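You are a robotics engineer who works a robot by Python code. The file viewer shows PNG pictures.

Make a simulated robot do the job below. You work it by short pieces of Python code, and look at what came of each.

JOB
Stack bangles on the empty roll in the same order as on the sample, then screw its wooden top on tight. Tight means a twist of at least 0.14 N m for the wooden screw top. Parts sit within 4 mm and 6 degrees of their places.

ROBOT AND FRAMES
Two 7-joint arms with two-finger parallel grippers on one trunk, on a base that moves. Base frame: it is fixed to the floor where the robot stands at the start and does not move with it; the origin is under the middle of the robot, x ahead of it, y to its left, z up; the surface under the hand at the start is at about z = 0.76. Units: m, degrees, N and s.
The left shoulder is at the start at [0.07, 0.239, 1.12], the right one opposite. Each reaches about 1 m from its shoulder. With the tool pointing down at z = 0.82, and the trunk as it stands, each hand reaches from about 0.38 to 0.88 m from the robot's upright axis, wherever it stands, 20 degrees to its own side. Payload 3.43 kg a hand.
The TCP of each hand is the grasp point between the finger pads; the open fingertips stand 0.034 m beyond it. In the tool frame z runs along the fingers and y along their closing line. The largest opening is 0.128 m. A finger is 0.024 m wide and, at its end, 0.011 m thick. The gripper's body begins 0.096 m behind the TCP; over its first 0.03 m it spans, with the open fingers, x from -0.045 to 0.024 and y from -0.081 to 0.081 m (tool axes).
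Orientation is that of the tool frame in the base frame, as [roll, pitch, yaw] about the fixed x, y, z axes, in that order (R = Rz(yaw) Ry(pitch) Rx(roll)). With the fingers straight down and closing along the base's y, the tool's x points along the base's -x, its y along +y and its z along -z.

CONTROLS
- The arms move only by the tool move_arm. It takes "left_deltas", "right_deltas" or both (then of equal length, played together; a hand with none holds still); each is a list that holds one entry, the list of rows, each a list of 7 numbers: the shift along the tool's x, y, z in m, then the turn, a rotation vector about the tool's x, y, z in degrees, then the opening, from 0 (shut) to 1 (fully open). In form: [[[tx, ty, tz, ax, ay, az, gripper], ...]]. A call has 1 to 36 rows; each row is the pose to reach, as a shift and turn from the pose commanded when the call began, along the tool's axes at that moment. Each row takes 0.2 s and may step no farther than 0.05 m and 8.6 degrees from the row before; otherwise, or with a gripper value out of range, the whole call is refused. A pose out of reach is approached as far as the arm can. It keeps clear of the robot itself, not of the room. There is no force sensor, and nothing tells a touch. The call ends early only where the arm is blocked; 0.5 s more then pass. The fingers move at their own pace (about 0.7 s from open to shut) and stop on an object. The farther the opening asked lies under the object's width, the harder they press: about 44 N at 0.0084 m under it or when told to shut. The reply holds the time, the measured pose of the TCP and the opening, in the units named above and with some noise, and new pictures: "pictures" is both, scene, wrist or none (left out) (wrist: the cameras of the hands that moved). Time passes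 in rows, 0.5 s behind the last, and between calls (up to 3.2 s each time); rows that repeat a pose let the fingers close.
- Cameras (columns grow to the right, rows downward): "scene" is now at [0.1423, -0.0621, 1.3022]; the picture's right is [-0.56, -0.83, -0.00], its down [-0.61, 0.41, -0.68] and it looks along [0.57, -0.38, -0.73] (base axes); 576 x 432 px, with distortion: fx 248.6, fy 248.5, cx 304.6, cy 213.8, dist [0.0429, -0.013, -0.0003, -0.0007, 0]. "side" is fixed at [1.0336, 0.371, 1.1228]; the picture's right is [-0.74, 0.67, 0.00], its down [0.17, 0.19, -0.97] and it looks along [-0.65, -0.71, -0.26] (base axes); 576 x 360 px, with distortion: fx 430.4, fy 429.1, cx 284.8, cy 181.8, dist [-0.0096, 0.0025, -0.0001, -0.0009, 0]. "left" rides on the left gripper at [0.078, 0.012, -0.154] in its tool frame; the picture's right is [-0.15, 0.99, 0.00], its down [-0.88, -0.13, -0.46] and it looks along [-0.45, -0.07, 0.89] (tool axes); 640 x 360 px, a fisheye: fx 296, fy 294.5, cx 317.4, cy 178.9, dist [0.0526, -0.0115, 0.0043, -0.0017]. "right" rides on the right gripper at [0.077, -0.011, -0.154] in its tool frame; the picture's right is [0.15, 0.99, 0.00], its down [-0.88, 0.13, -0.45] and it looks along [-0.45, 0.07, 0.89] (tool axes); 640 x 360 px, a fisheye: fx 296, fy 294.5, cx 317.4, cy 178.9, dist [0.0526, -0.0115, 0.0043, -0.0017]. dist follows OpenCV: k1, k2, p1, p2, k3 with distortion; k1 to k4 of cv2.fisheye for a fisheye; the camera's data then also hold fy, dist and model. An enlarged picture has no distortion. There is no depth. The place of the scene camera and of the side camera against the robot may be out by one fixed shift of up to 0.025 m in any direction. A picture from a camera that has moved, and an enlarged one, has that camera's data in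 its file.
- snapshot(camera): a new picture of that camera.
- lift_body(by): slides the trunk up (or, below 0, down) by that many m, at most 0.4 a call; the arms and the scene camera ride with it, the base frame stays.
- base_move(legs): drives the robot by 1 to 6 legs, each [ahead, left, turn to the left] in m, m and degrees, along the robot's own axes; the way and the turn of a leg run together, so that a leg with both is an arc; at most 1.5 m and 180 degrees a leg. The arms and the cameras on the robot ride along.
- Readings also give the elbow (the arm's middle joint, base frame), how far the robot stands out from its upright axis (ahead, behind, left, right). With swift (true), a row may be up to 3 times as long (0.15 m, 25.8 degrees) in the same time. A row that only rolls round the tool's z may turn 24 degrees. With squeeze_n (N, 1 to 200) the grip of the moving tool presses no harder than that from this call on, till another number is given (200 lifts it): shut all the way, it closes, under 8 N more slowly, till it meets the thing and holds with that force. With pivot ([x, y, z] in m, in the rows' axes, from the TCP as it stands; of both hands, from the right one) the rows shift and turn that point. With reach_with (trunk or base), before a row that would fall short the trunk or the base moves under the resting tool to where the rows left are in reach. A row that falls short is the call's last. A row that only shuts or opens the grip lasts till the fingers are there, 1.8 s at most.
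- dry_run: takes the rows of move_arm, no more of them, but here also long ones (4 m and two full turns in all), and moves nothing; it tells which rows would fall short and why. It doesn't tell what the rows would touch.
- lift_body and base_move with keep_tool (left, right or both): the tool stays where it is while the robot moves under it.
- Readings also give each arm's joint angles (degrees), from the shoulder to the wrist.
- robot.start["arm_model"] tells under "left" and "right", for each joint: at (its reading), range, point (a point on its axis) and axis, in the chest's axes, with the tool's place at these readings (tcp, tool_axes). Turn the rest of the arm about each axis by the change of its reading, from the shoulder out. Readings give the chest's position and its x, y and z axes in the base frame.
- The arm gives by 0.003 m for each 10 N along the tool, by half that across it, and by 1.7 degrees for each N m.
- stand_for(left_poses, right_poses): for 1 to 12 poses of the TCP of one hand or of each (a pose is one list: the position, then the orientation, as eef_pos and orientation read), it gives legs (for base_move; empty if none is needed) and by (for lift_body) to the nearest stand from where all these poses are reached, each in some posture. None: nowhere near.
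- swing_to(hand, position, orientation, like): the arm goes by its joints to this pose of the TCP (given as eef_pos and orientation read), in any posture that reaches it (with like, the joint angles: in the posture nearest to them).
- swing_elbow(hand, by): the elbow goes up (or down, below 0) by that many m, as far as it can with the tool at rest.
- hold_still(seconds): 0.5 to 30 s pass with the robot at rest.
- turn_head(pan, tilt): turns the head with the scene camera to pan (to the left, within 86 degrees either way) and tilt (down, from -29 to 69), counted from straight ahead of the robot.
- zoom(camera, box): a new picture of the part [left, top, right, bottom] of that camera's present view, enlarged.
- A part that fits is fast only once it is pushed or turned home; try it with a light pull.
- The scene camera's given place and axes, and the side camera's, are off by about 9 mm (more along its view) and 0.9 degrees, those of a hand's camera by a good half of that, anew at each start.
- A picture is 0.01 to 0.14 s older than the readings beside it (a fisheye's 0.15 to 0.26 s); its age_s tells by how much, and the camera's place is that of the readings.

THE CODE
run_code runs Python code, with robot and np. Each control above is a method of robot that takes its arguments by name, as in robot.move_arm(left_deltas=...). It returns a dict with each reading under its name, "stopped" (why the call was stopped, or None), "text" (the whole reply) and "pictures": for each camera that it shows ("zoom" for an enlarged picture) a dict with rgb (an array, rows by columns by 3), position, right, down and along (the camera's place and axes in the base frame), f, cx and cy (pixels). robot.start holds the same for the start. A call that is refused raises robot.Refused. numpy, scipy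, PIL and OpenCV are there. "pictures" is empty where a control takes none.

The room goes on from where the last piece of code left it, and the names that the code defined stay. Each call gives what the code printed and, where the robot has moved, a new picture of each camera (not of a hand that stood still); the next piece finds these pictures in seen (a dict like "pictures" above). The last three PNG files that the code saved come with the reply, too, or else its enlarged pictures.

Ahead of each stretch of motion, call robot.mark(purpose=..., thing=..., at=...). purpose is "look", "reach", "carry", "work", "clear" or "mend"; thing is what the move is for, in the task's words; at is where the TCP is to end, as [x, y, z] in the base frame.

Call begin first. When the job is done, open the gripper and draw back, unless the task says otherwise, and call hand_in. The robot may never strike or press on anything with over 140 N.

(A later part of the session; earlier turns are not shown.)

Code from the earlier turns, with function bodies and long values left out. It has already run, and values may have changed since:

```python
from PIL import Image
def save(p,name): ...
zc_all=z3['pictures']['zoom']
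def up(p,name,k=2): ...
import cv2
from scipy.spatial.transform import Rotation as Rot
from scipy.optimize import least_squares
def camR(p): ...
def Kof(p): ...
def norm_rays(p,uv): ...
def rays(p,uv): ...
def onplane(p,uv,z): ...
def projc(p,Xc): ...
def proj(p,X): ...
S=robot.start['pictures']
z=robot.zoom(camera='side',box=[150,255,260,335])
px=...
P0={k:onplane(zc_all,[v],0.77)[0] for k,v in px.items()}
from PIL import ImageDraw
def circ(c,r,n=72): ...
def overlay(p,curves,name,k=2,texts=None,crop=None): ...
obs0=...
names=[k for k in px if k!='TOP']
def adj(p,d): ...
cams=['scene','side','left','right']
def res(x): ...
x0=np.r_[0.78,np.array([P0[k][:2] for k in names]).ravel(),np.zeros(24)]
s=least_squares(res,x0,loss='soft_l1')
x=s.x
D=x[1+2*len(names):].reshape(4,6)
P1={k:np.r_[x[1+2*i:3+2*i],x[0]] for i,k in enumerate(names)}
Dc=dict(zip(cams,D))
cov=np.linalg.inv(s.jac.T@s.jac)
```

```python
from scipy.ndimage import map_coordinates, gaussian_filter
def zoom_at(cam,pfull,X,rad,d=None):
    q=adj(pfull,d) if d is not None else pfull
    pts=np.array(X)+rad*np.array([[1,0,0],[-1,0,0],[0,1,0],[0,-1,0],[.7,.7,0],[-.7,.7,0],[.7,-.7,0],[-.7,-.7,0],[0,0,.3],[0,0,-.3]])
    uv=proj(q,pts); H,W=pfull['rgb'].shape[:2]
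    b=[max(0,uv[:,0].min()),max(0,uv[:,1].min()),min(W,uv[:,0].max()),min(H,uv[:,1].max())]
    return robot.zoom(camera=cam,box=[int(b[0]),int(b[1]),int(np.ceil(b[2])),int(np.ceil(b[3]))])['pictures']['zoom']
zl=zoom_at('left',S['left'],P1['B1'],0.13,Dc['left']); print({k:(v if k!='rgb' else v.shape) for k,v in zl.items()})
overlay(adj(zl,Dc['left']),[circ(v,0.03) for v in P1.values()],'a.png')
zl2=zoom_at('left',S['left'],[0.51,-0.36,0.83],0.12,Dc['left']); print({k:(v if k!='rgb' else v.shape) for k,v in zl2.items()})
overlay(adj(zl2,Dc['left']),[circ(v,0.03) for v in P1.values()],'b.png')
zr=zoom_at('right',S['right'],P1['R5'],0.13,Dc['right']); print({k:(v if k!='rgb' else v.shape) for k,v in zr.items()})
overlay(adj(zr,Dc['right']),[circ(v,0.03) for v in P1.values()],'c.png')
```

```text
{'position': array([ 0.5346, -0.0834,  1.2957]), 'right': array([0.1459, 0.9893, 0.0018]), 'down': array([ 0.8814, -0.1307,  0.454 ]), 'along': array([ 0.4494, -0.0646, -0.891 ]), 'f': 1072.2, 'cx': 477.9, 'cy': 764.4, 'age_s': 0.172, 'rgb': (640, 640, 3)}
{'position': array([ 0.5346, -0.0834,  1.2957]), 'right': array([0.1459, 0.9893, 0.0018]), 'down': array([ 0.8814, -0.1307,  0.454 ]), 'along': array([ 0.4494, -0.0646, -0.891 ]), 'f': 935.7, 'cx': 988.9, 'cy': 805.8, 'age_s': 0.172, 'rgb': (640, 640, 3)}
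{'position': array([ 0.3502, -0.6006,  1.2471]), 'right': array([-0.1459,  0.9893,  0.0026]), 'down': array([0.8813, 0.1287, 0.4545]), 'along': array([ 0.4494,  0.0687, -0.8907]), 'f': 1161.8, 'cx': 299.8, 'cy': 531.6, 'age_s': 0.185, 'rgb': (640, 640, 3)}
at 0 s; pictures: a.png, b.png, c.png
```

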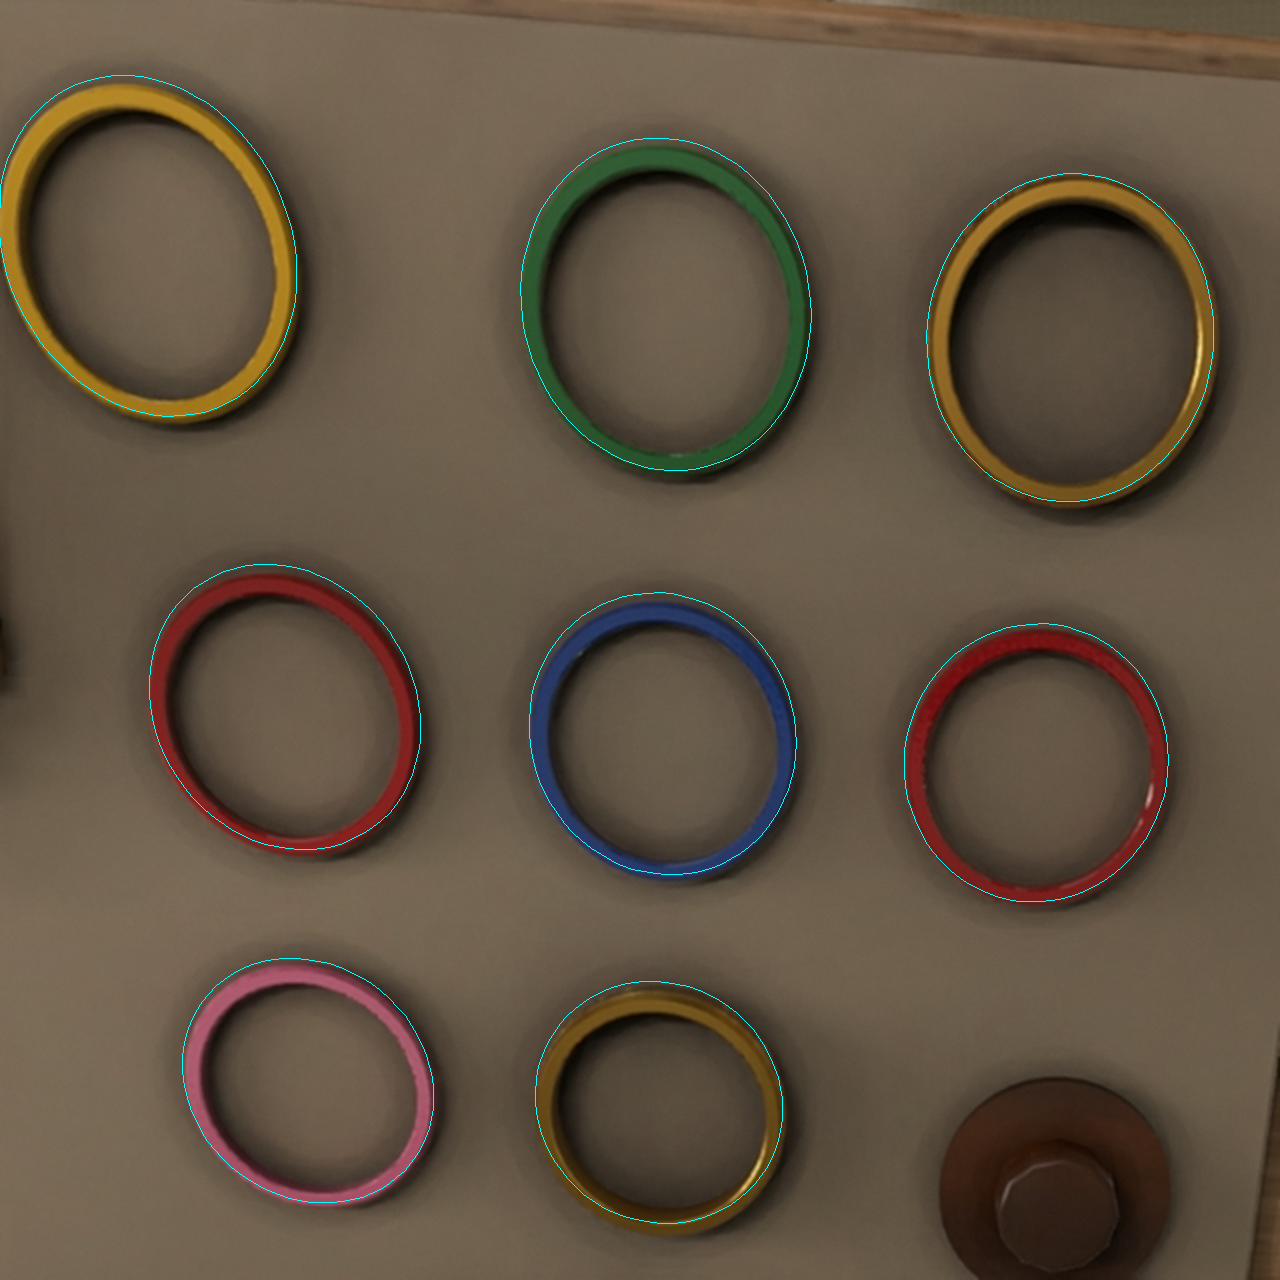

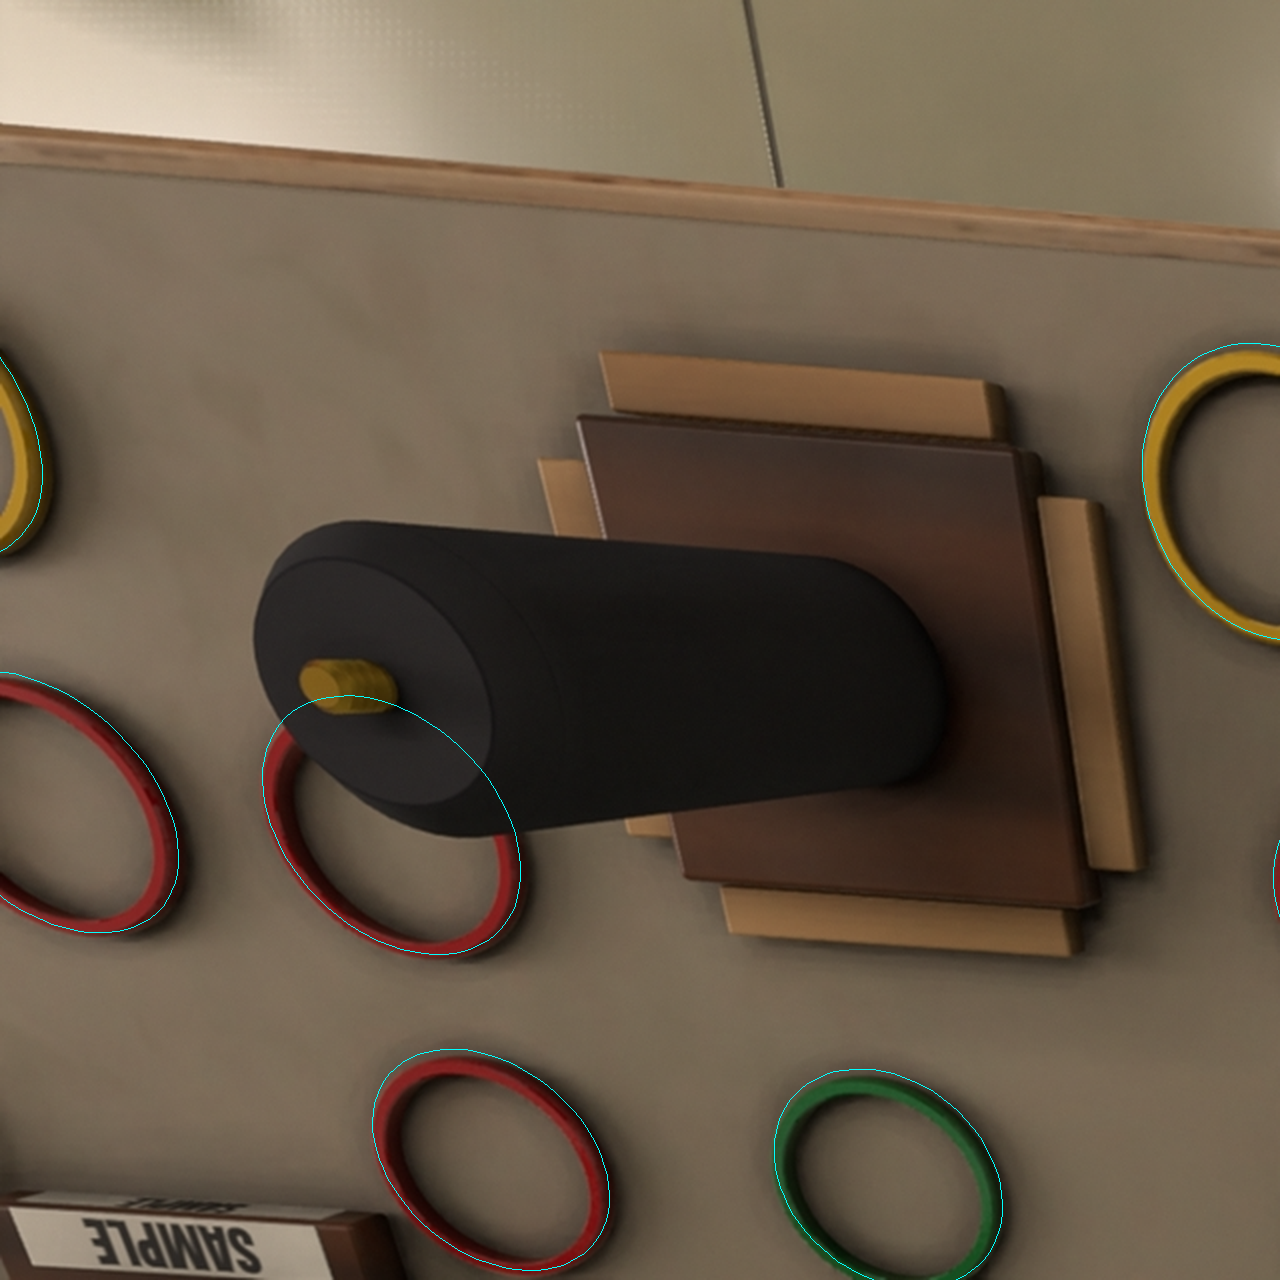

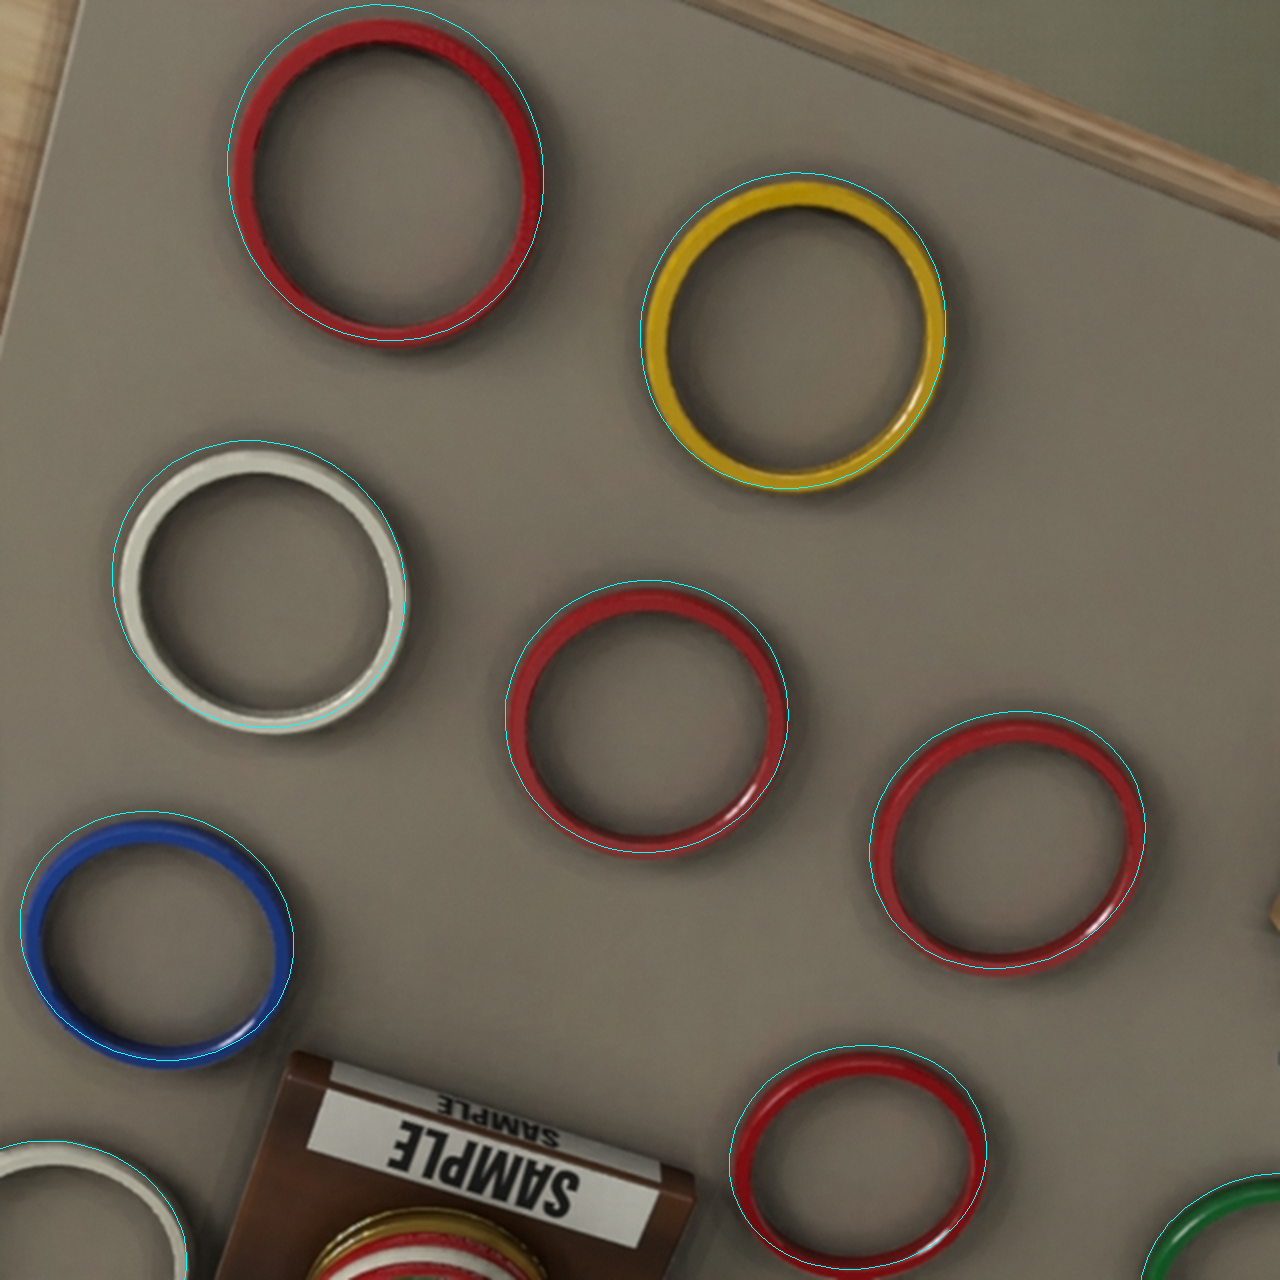

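```python
def labimg(p,s=0.8):
    if '_lab' not in p or p.get('_labs')!=s:
        L=cv2.cvtColor(p['rgb'].astype(np.float32)/255,cv2.COLOR_RGB2Lab)
        p['_lab']=np.stack([gaussian_filter(L[...,i],s) for i in range(3)],-1); p['_labs']=s
    return p['_lab']
def ring_sil(cpos,c,Ro,Ri,h,phis,axis=None,rc=0.0012):
    # silhouette points (outer, inner) of a ring with rounded-rect section
    c=np.array(c,float); ez=np.array([0,0,1.]) if axis is None else np.array(axis)/np.linalg.norm(axis)
    ex=np.array([1.,0,0])-ez[0]*ez; ex/=np.linalg.norm(ex); ey=np.cross(ez,ex)
    er=np.cos(phis)[:,None]*ex+np.sin(phis)[:,None]*ey; et=np.cross(ez,er)
    Rm=(Ro+Ri)/2; a=(Ro-Ri)/2-rc; b=h/2-rc; out=[]
    for sg in (1,-1):
        v=c+er*(Ro if sg>0 else Ri)-cpos; vr=(v*er).sum(1); vz=v@ez
        nr=np.abs(vz)*sg; nz=-np.sign(vz)*vr*sg; n=np.hypot(nr,nz); nr/=n; nz/=n
        X=c+er*(Rm+sg*a+rc*nr)[:,None]+ez*(np.sign(nz)*b+rc*nz)[:,None]
        out.append((X,et,er*sg,np.abs(vr/vz),vr/np.hypot(vr,(v*et).sum(1))))
    return out
def edge_search(p,X,T,Nrm,w,wl=0.6):
    uv=proj(p,X); t=proj(p,X+T*1e-4)-uv; t/=np.linalg.norm(t,axis=1,keepdims=True); n=np.c_[t[:,1],-t[:,0]]
    s=np.sign(((proj(p,X+Nrm*1e-4)-uv)*n).sum(1)); n*=s[:,None]
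    L=labimg(p); H,W=L.shape[:2]; ts=np.arange(-w,w+.01,0.25)
    prof=0
    for dt in (-1.5,0,1.5):
        P=uv[:,None]+n[:,None]*ts[None,:,None]+dt*t[:,None]
        prof=prof+np.stack([map_coordinates(L[...,i],[P[...,1],P[...,0]],order=1,mode='nearest') for i in range(3)],-1)/3
    g=np.linalg.norm((prof[:,4:]-prof[:,:-4])*[wl,1,1],axis=2); tt=ts[2:-2]
    i=g.argmax(1); gm=g.max(1)
    ok=(i>0)&(i<len(tt)-1)&(uv[:,0]>w)&(uv[:,0]<W-w)&(uv[:,1]>w)&(uv[:,1]<H-w)&(gm>2.0)
    return uv+n*tt[i][:,None],n,ok,gm
PH=np.linspace(0,2*np.pi,120,endpoint=False)
def fit_ring(p,c,Ro=0.0295,Ri=0.0255,h=0.006,ws=(0.002,0.0012,0.0008),free='xyr',coarse=0.003,axis=None,mask=None):
    c=np.array(c,float); cp=np.array(p['position']); sc=p['f']/np.linalg.norm(c-cp)
    if coarse:
        L=labimg(p); gx=np.gradient(L,axis=1); gy=np.gradient(L,axis=0); G=np.sqrt(((gx**2+gy**2)*[.36,1,1]).sum(2)); G=gaussian_filter(np.minimum(G,6),1.0)
        (Xo,*_),(Xi,*_)=ring_sil(cp,c,Ro,Ri,h,PH,axis); X=np.r_[Xo,Xi]; best=(-1,)
        for dx in np.arange(-coarse,coarse+1e-6,0.0005):
            for dy in np.arange(-coarse,coarse+1e-6,0.0005):
                uv=proj(p,X+[dx,dy,0]); v=map_coordinates(G,[uv[:,1],uv[:,0]],order=1).sum()
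                if v>best[0]: best=(v,dx,dy)
        c=c+[best[1],best[2],0]
    par=np.array([c[0],c[1],c[2],Ro,Ri,h]); idx=[i for i,k in enumerate('xyzoih') if k in free.replace('r','oi')]
    for w in ws:
        E=[]
        for j,(X,T,N,tn,cs) in enumerate(ring_sil(cp,par[:3],*par[3:],PH,axis)):
            e,n,ok,gm=edge_search(p,X,T,N,max(2.0,w*sc))
            if j==1: ok&=(np.abs(cs)>min(0.9,1.3*tn.max()*par[5]/2/par[4]))
            if mask is not None: ok&=mask(X,j)
            E.append((e,n,ok))
        def f(v):
            q=par.copy(); q[idx]=v
            return np.concatenate([((proj(p,s[0])-e)*n).sum(1)[ok] for s,(e,n,ok) in zip(ring_sil(cp,q[:3],*q[3:],PH,axis),E)])
        if sum(e[2].sum() for e in E)<30: return None
        r=least_squares(f,par[idx],loss='cauchy',f_scale=0.6,x_scale=1e-3); par[idx]=r.x
    return dict(c=par[:3],Ro=par[3],Ri=par[4],h=par[5],n=int((np.abs(r.fun)<1).sum()),med=float(np.median(np.abs(r.fun))),E=E)
HT={k:(0.011 if k in('Au1','Au2','P') else 0.006) for k in names}
vis={'scene':names,'side':list(obs0['side']),'left':list(obs0['left']),'right':list(obs0['right'])}
Z0={}
for c in cams:
    for k in vis[c]:
        Z0[c,k]=zoom_at(c,S[c],P1[k],0.045,Dc[c])
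for c in cams:
    for k in vis[c]:
        q=adj(Z0[c,k],Dc[c]); r=fit_ring(q,P1[k]+[0,0,(HT[k]-0.006)/2],h=HT[k],free='xyr' if c in('left','right') else 'xyrh',coarse=0.004)
        if r: print(c,k,round(q['f']),((r['c']-P1[k])*1000).round(1),np.round([r['Ro']*1000,r['Ri']*1000,r['h']*1000],2),r['n'],round(r['med'],2))
```

```text
scene W1 3894 [-2.5 -0.1  0. ] [29.39 25.5   6.39] 165 0.17
scene W2 3894 [-0.5  1.   0. ] [29.27 25.58  6.62] 131 0.24
scene W3 3894 [-1.7  2.   0. ] [29.36 25.44  6.28] 135 0.23
scene W4 3894 [-0.5  2.   0. ] [29.38 25.38  6.26] 132 0.28
scene G1 3894 [-1.1 -0.7  0. ] [29.11 25.66  6.77] 164 0.24
scene G2 3894 [-0.5  0.4  0. ] [29.08 25.65  6.83] 161 0.24
scene G3 3894 [-0.7 -0.3  0. ] [29.07 25.75  7.02] 105 0.2
scene G4 3494 [-1.2 -1.   0. ] [29.05 25.66  6.95] 163 0.25
scene R1 3894 [-1.9 -1.   0. ] [29.09 25.63  6.75] 171 0.28
scene R2 3894 [-0.9 -0.4  0. ] [29.02 25.66  6.89] 158 0.28
scene R3 3894 [-0.2  0.8  0. ] [29.05 25.73  6.89] 114 0.17
scene R4 3894 [-0.4  1.   0. ] [29.02 25.64  6.87] 156 0.16
scene R5 3894 [-0.6  1.   0. ] [29.   25.64  6.9 ] 147 0.17
scene R6 3894 [-0.3  1.7  0. ] [29.02 25.59  6.83] 147 0.15
scene Y1 3740 [-0.6  0.1  0. ] [29.22 25.56  6.65] 190 0.22
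scene Y2 3894 [-0.9  1.7  0. ] [29.19 25.47  6.55] 181 0.17
scene Au1 3294 [-1.5 -1.2  2.5] [29.32 25.5  11.62] 173 0.31
scene Au2 3894 [-1.3  0.1  2.5] [29.24 25.58 11.92] 168 0.24
scene P 3894 [-0.2  0.5  2.5] [29.51 25.54  9.24] 149 0.25
scene B1 3894 [-1.2 -0.6  0. ] [29.07 25.65  6.91] 165 0.31
scene B2 3894 [-0.1  1.1  0. ] [29.07 25.61  6.78] 159 0.23
scene K 3894 [-1.5  0.6  0. ] [29.31 25.49  6.48] 178 0.23
side W1 3749 [1.3 4.3 0. ] [28.76 25.67  7.11] 140 0.3
side P 4266 [0.9 4.4 2.5] [29.81 25.11  7.27] 97 0.43
side Au2 4423 [2.2 4.7 2.5] [28.83 25.83 12.56] 154 0.36
side R1 4272 [2.3 3.1 0. ] [28.97 25.77  6.98] 135 0.34
side Au1 4585 [2.  2.3 2.5] [28.93 25.86 12.46] 168 0.28
side G4 4956 [3.5 4.1 0. ] [28.88 25.87  8.12] 126 0.42
side B1 4678 [3.3 4.6 0. ] [28.85 25.84  7.96] 126 0.3
side K 4859 [2.1 5.8 0. ] [28.89 25.65  6.88] 139 0.34
side R2 5169 [3.4 5.3 0. ] [28.96 25.65  7.7 ] 130 0.44
side Y1 5510 [3.  4.7 0. ] [29.24 25.62  6.77] 169 0.46
side G1 4663 [2.3 6.9 0. ] [28.8  25.51  7.69] 136 0.39
side G2 5269 [2.  5.6 0. ] [28.86 25.39  5.15] 91 0.31
side G3 5764 [4.3 7.9 0. ] [28.61 26.18  6.86] 92 0.83
side W2 5500 [-2.1 -4.4  0. ] [29.49 25.17  4.07] 77 0.28
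side R3 6192 [5.1 9.3 0. ] [29.81 25.1   5.97] 86 0.71
side R4 6528 [3.5 8.5 0. ] [29.37 26.63  6.62] 116 0.7
side R5 6674 [3.6 9.1 0. ] [28.59 26.35  6.44] 86 0.86
side W4 6674 [ 4.  11.7  0. ] [28.37 26.32  7.08] 74 0.56
side R6 6674 [3.2 8.8 0. ] [28.74 26.    6.22] 121 0.46
left R6 2100 [1.1 0.3 0. ] [29.57 25.31  6.  ] 178 0.3
left Y2 2204 [0.6 0.6 0. ] [29.52 25.36  6.  ] 194 0.28
left W4 2388 [1.1 1.  0. ] [29.55 25.3   6.  ] 158 0.47
left R5 2388 [ 1.1 -0.   0. ] [29.46 25.38  6.  ] 172 0.28
left R3 2388 [1.7 0.1 0. ] [29.42 25.43  6.  ] 150 0.4
left G3 2388 [ 1.6 -0.6  0. ] [29.53 25.42  6.  ] 150 0.43
left G2 2388 [ 2.1 -0.4  0. ] [29.03 25.77  6.  ] 135 0.25
left W2 2388 [1.6 0.5 0. ] [29.5  25.38  6.  ] 177 0.47
left Y1 2388 [1.5 0.2 0. ] [29.71 25.63  6.  ] 196 0.32
left G4 2388 [ 1.1 -0.2  0. ] [29.76 25.79  6.  ] 185 0.28
left Au1 2388 [0.9 0.2 2.5] [30.04 25.89 11.  ] 192 0.26
left R2 2388 [ 1.4 -0.5  0. ] [29.37 25.67  6.  ] 154 0.55
left B1 2388 [ 1.3 -0.3  0. ] [29.44 25.95  6.  ] 138 0.45
left R1 2388 [1.4 0.3 0. ] [29.96 26.13  6.  ] 167 0.36
left K 2388 [1.1 0.4 0. ] [29.35 25.59  6.  ] 160 0.53
left Au2 2388 [1.4 0.6 2.5] [29.84 25.64 11.  ] 172 0.43
left P 2388 [1.3 1.  2.5] [29.18 25.71 11.  ] 155 0.35
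left W1 2388 [0.8 0.5 0. ] [29.53 25.61  6.  ] 171 0.34
left B2 2388 [1.7 0.4 0. ] [29.55 25.21  6.  ] 130 0.35
right R6 2388 [2.1 0.5 0. ] [29.69 25.9   6.  ] 165 0.41
right Y2 2388 [1.  0.8 0. ] [29.4  25.53  6.  ] 171 0.32
right W4 2388 [1.3 1.3 0. ] [29.3  25.55  6.  ] 174 0.39
right R5 2388 [1.4 0.4 0. ] [29.26 25.58  6.  ] 188 0.29
right R4 2388 [1.7 0.7 0. ] [29.29 25.6   6.  ] 192 0.3
right B2 2388 [1.9 0.5 0. ] [29.18 25.59  6.  ] 179 0.36
right R3 2388 [2.1 0.9 0. ] [29.34 25.62  6.  ] 190 0.28
right W3 2388 [0.4 1.9 0. ] [29.55 25.54  6.  ] 179 0.24
right G3 2388 [2.1 0.6 0. ] [29.54 25.64  6.  ] 179 0.25
right G2 2388 [3.1 1.9 0. ] [29.59 25.65  6.  ] 179 0.27
right Y1 2388 [1.6 1.1 0. ] [29.61 25.53  6.  ] 200 0.38
right G4 2388 [1.2 1.4 0. ] [29.7  25.58  6.  ] 168 0.33
right Au1 2388 [1.1 2.8 2.5] [30.1  25.37 11.  ] 153 0.48
right B1 2388 [1.9 2.5 0. ] [29.75 25.62  6.  ] 167 0.3
right R1 2388 [1.5 3.6 0. ] [29.94 25.63  6.  ] 169 0.32
at 0 s; pictures: 086_zoom.png, 087_zoom.png, 088_zoom.png
```

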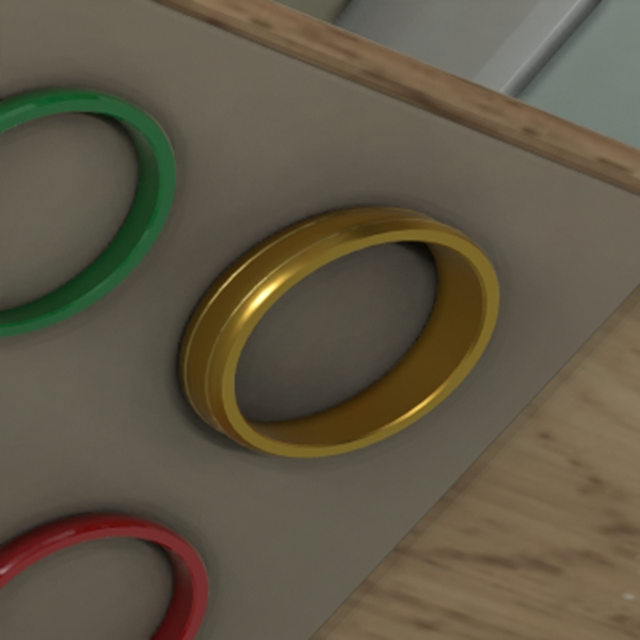

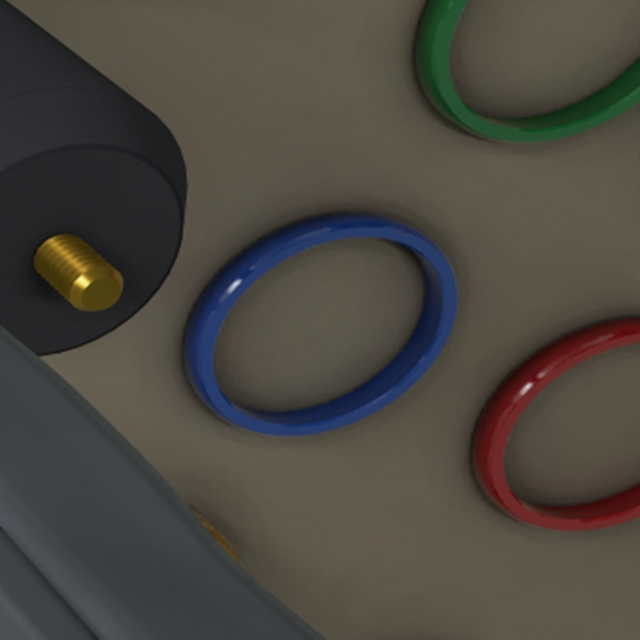

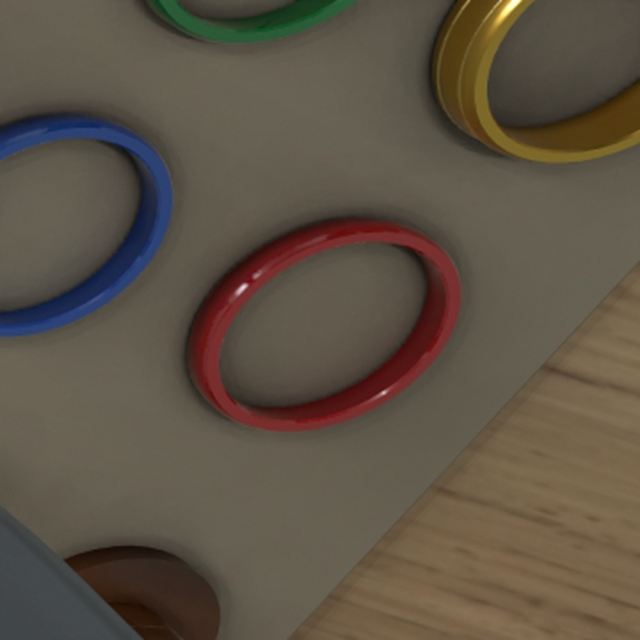

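```python
def toolR(o): return Rot.from_euler('xyz',o,degrees=True).as_matrix()
def ring_obs(c,k,d,c0):
    q=adj(Z0[c,k],d); r=fit_ring(q,c0,h=HT[k],free='xyr',coarse=0.004 if c!='side' else 0.008)
    if r is None or r['n']<100: return None
    return proj(q,r['c'])[0]
RO={}
for (c,k) in Z0:
    c0=P1[k]+[0,0,(HT[k]-0.006)/2]+(np.array([0.003,0.006,0]) if c=='side' else 0)
    o=ring_obs(c,k,Dc[c],c0)
    if o is not None: RO[c,k]=o
def res(x):
    z=x[0]; XY=x[1:1+2*len(names)].reshape(-1,2); D=dict(zip(cams,x[1+2*len(names):].reshape(4,6))); r=[]
    P={k:np.r_[XY[i],z+HT[k]/2] for i,k in enumerate(names)}
    for (c,k),o in RO.items():
        q=adj(Z0[c,k],D[c]); r+=list((proj(q,P[k])[0]-o)/q['f']/0.0003)
    for i,c in enumerate(cams):
        r+=list(D[c][:3]/(0.012 if i<2 else 0.003))+list(D[c][3:]/np.radians(0.6 if i<2 else 0.3))
    return np.array(r)
x0=np.r_[0.779,np.array([P1[k][:2] for k in names]).ravel(),np.concatenate([Dc[c] for c in cams])]
s=least_squares(res,x0,loss='soft_l1',x_scale=1e-3); x=s.x
print('zmat',x[0],'rms',np.sqrt(np.mean(s.fun**2)))
Dc=dict(zip(cams,x[1+2*len(names):].reshape(4,6)))
for c in cams: print(c,(Dc[c][:3]*1000).round(1),np.degrees(Dc[c][3:]).round(2),np.round(np.sqrt(np.mean([s.fun[2*i:2*i+2]**2 for i,(cc,k) in enumerate(RO) if cc==c])),2))
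P1={k:np.r_[x[1+2*i:3+2*i],x[0]+HT[k]/2] for i,k in enumerate(names)}
def finger_boxes(pos,R,w):
    out=[]
    for sg in (1,-1):
        y0=sg*w/2; y1=sg*(w/2+0.011)
        out.append(np.array([[-.012,y0,.034],[.012,y0,.034],[.012,y1,.034],[-.012,y1,.034],[-.012,y0,.034]])@R.T+pos)
        for xx in (-.012,.012): out.append(np.array([[xx,y0,.034],[xx,y0,-.096]])@R.T+pos)
    out.append(np.array([[-.045,-.081,-.096],[.024,-.081,-.096],[.024,.081,-.096],[-.045,.081,-.096],[-.045,-.081,-.096]])@R.T+pos)
    return out
st=robot.start
FB=finger_boxes(np.array(st['left_eef_pos']),toolR(st['left_orientation']),0.128)+finger_boxes(np.array(st['right_eef_pos']),toolR(st['right_orientation']),0.128)
za=robot.zoom(camera='side',box=[160,0,330,100])['pictures']['zoom']; overlay(adj(za,Dc['side']),FB,'a.png')
zb=robot.zoom(camera='scene',box=[400,0,540,120])['pictures']['zoom']; overlay(adj(zb,Dc['scene']),FB,'b.png')
zc=robot.zoom(camera='scene',box=[50,0,230,125])['pictures']['zoom']; overlay(adj(zc,Dc['scene']),FB,'c.png')
```

```text
zmat 0.7802979252271088 rms 0.8440134014806644
scene [  2.8  10.  -14.5] [-0.66  0.44  0.73] 0.57
side [-15.4   4.6 -12.5] [-0.13 -0.31 -0.08] 1.61
left [ 0.8 -1.5 -2.2] [ 0.25 -0.34  0.23] 0.41
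right [-0.4  0.6 11. ] [ 0.44  0.51 -0.56] 0.5
at 0 s; pictures: a.png, b.png, c.png
```

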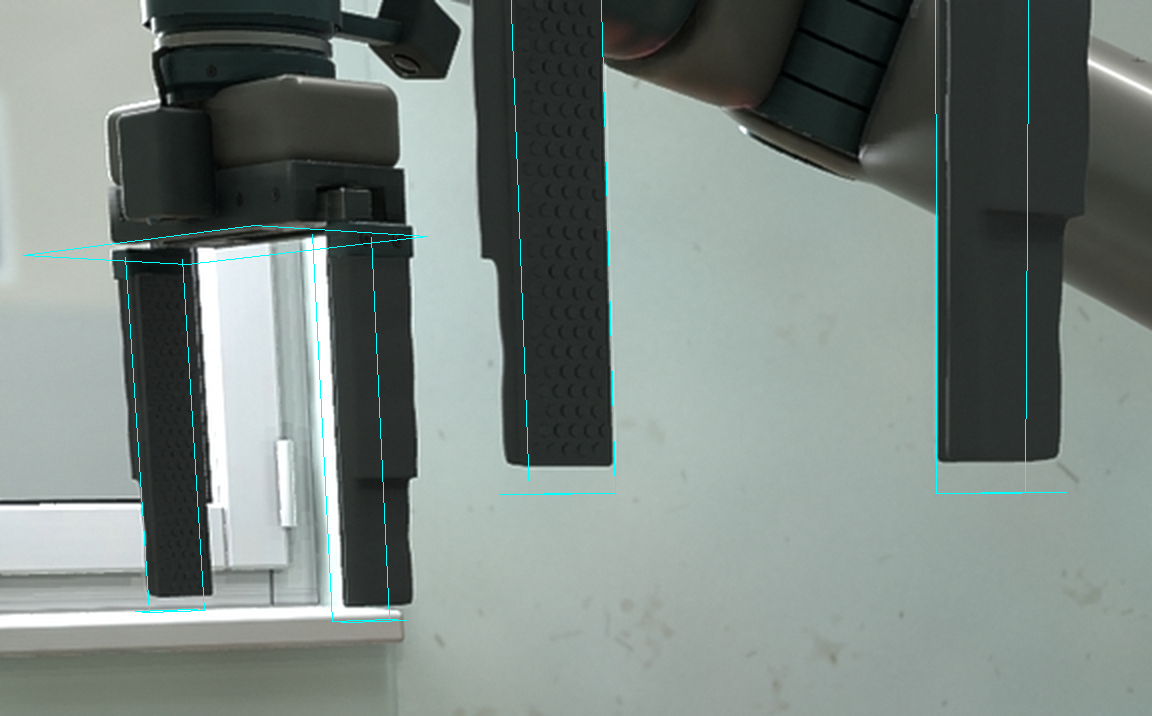

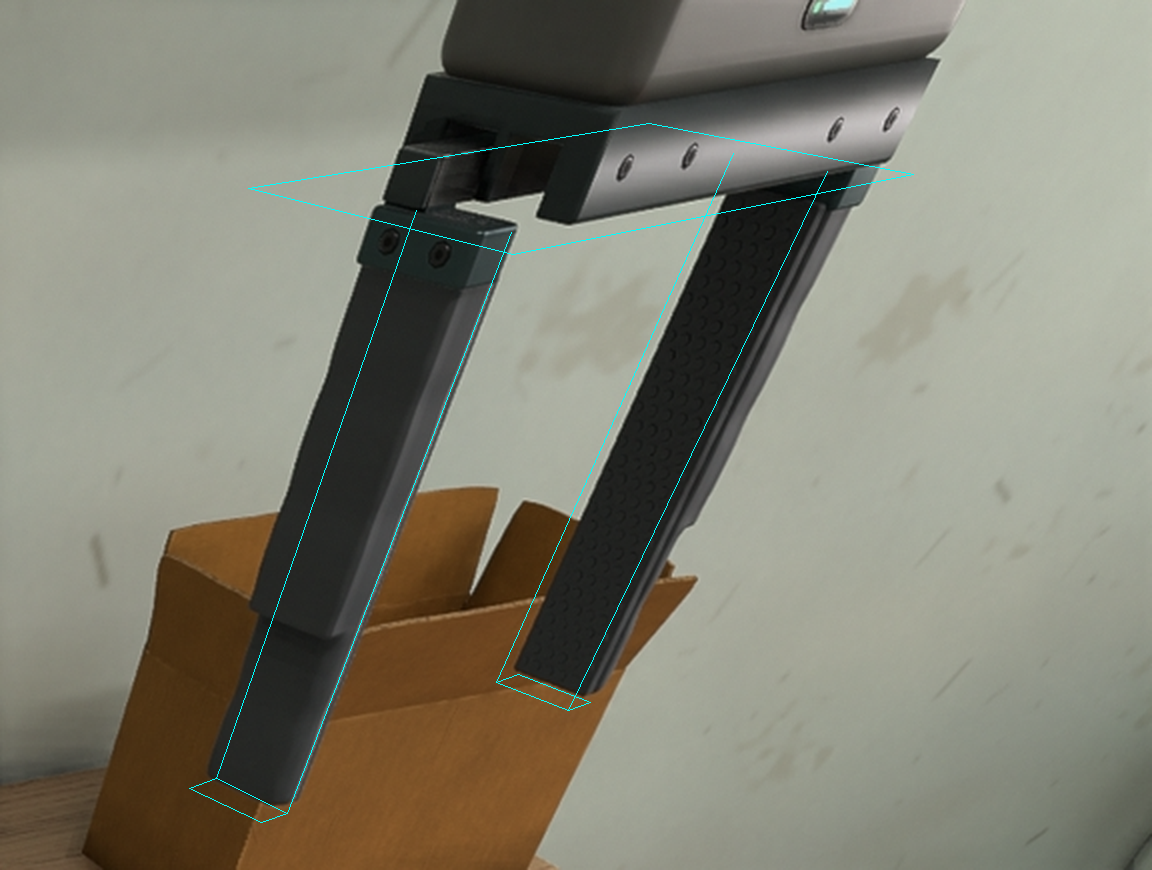

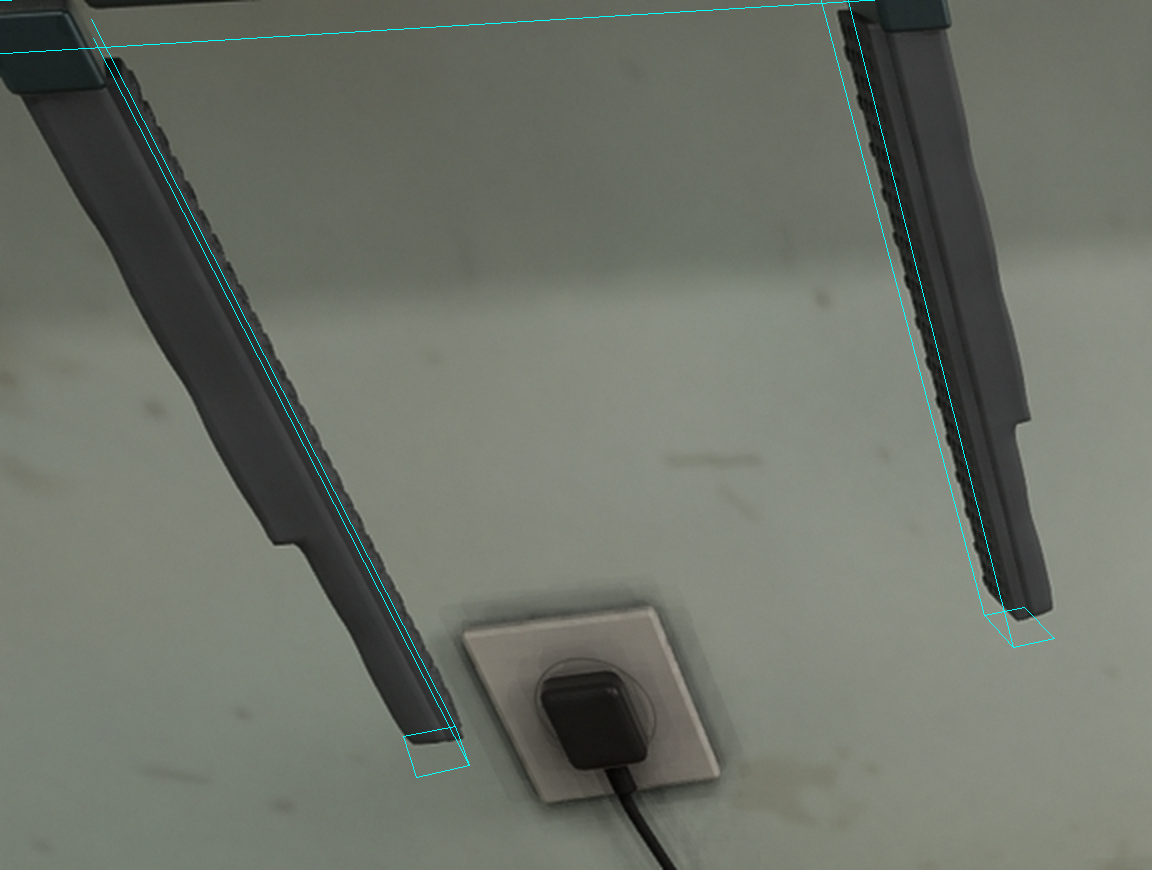

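```python
zf1=robot.zoom(camera='right',box=[90,110,250,250])['pictures']['zoom']; overlay(zf1,FB[7:],'a.png')
zf2=robot.zoom(camera='right',box=[390,135,540,275])['pictures']['zoom']; overlay(zf2,FB[7:],'b.png')
zf3=robot.zoom(camera='side',box=[172,55,226,95])['pictures']['zoom']; overlay(adj(zf3,Dc['side']),FB,'c.png')
```

```text
at 0 s; pictures: a.png, b.png, c.png
```

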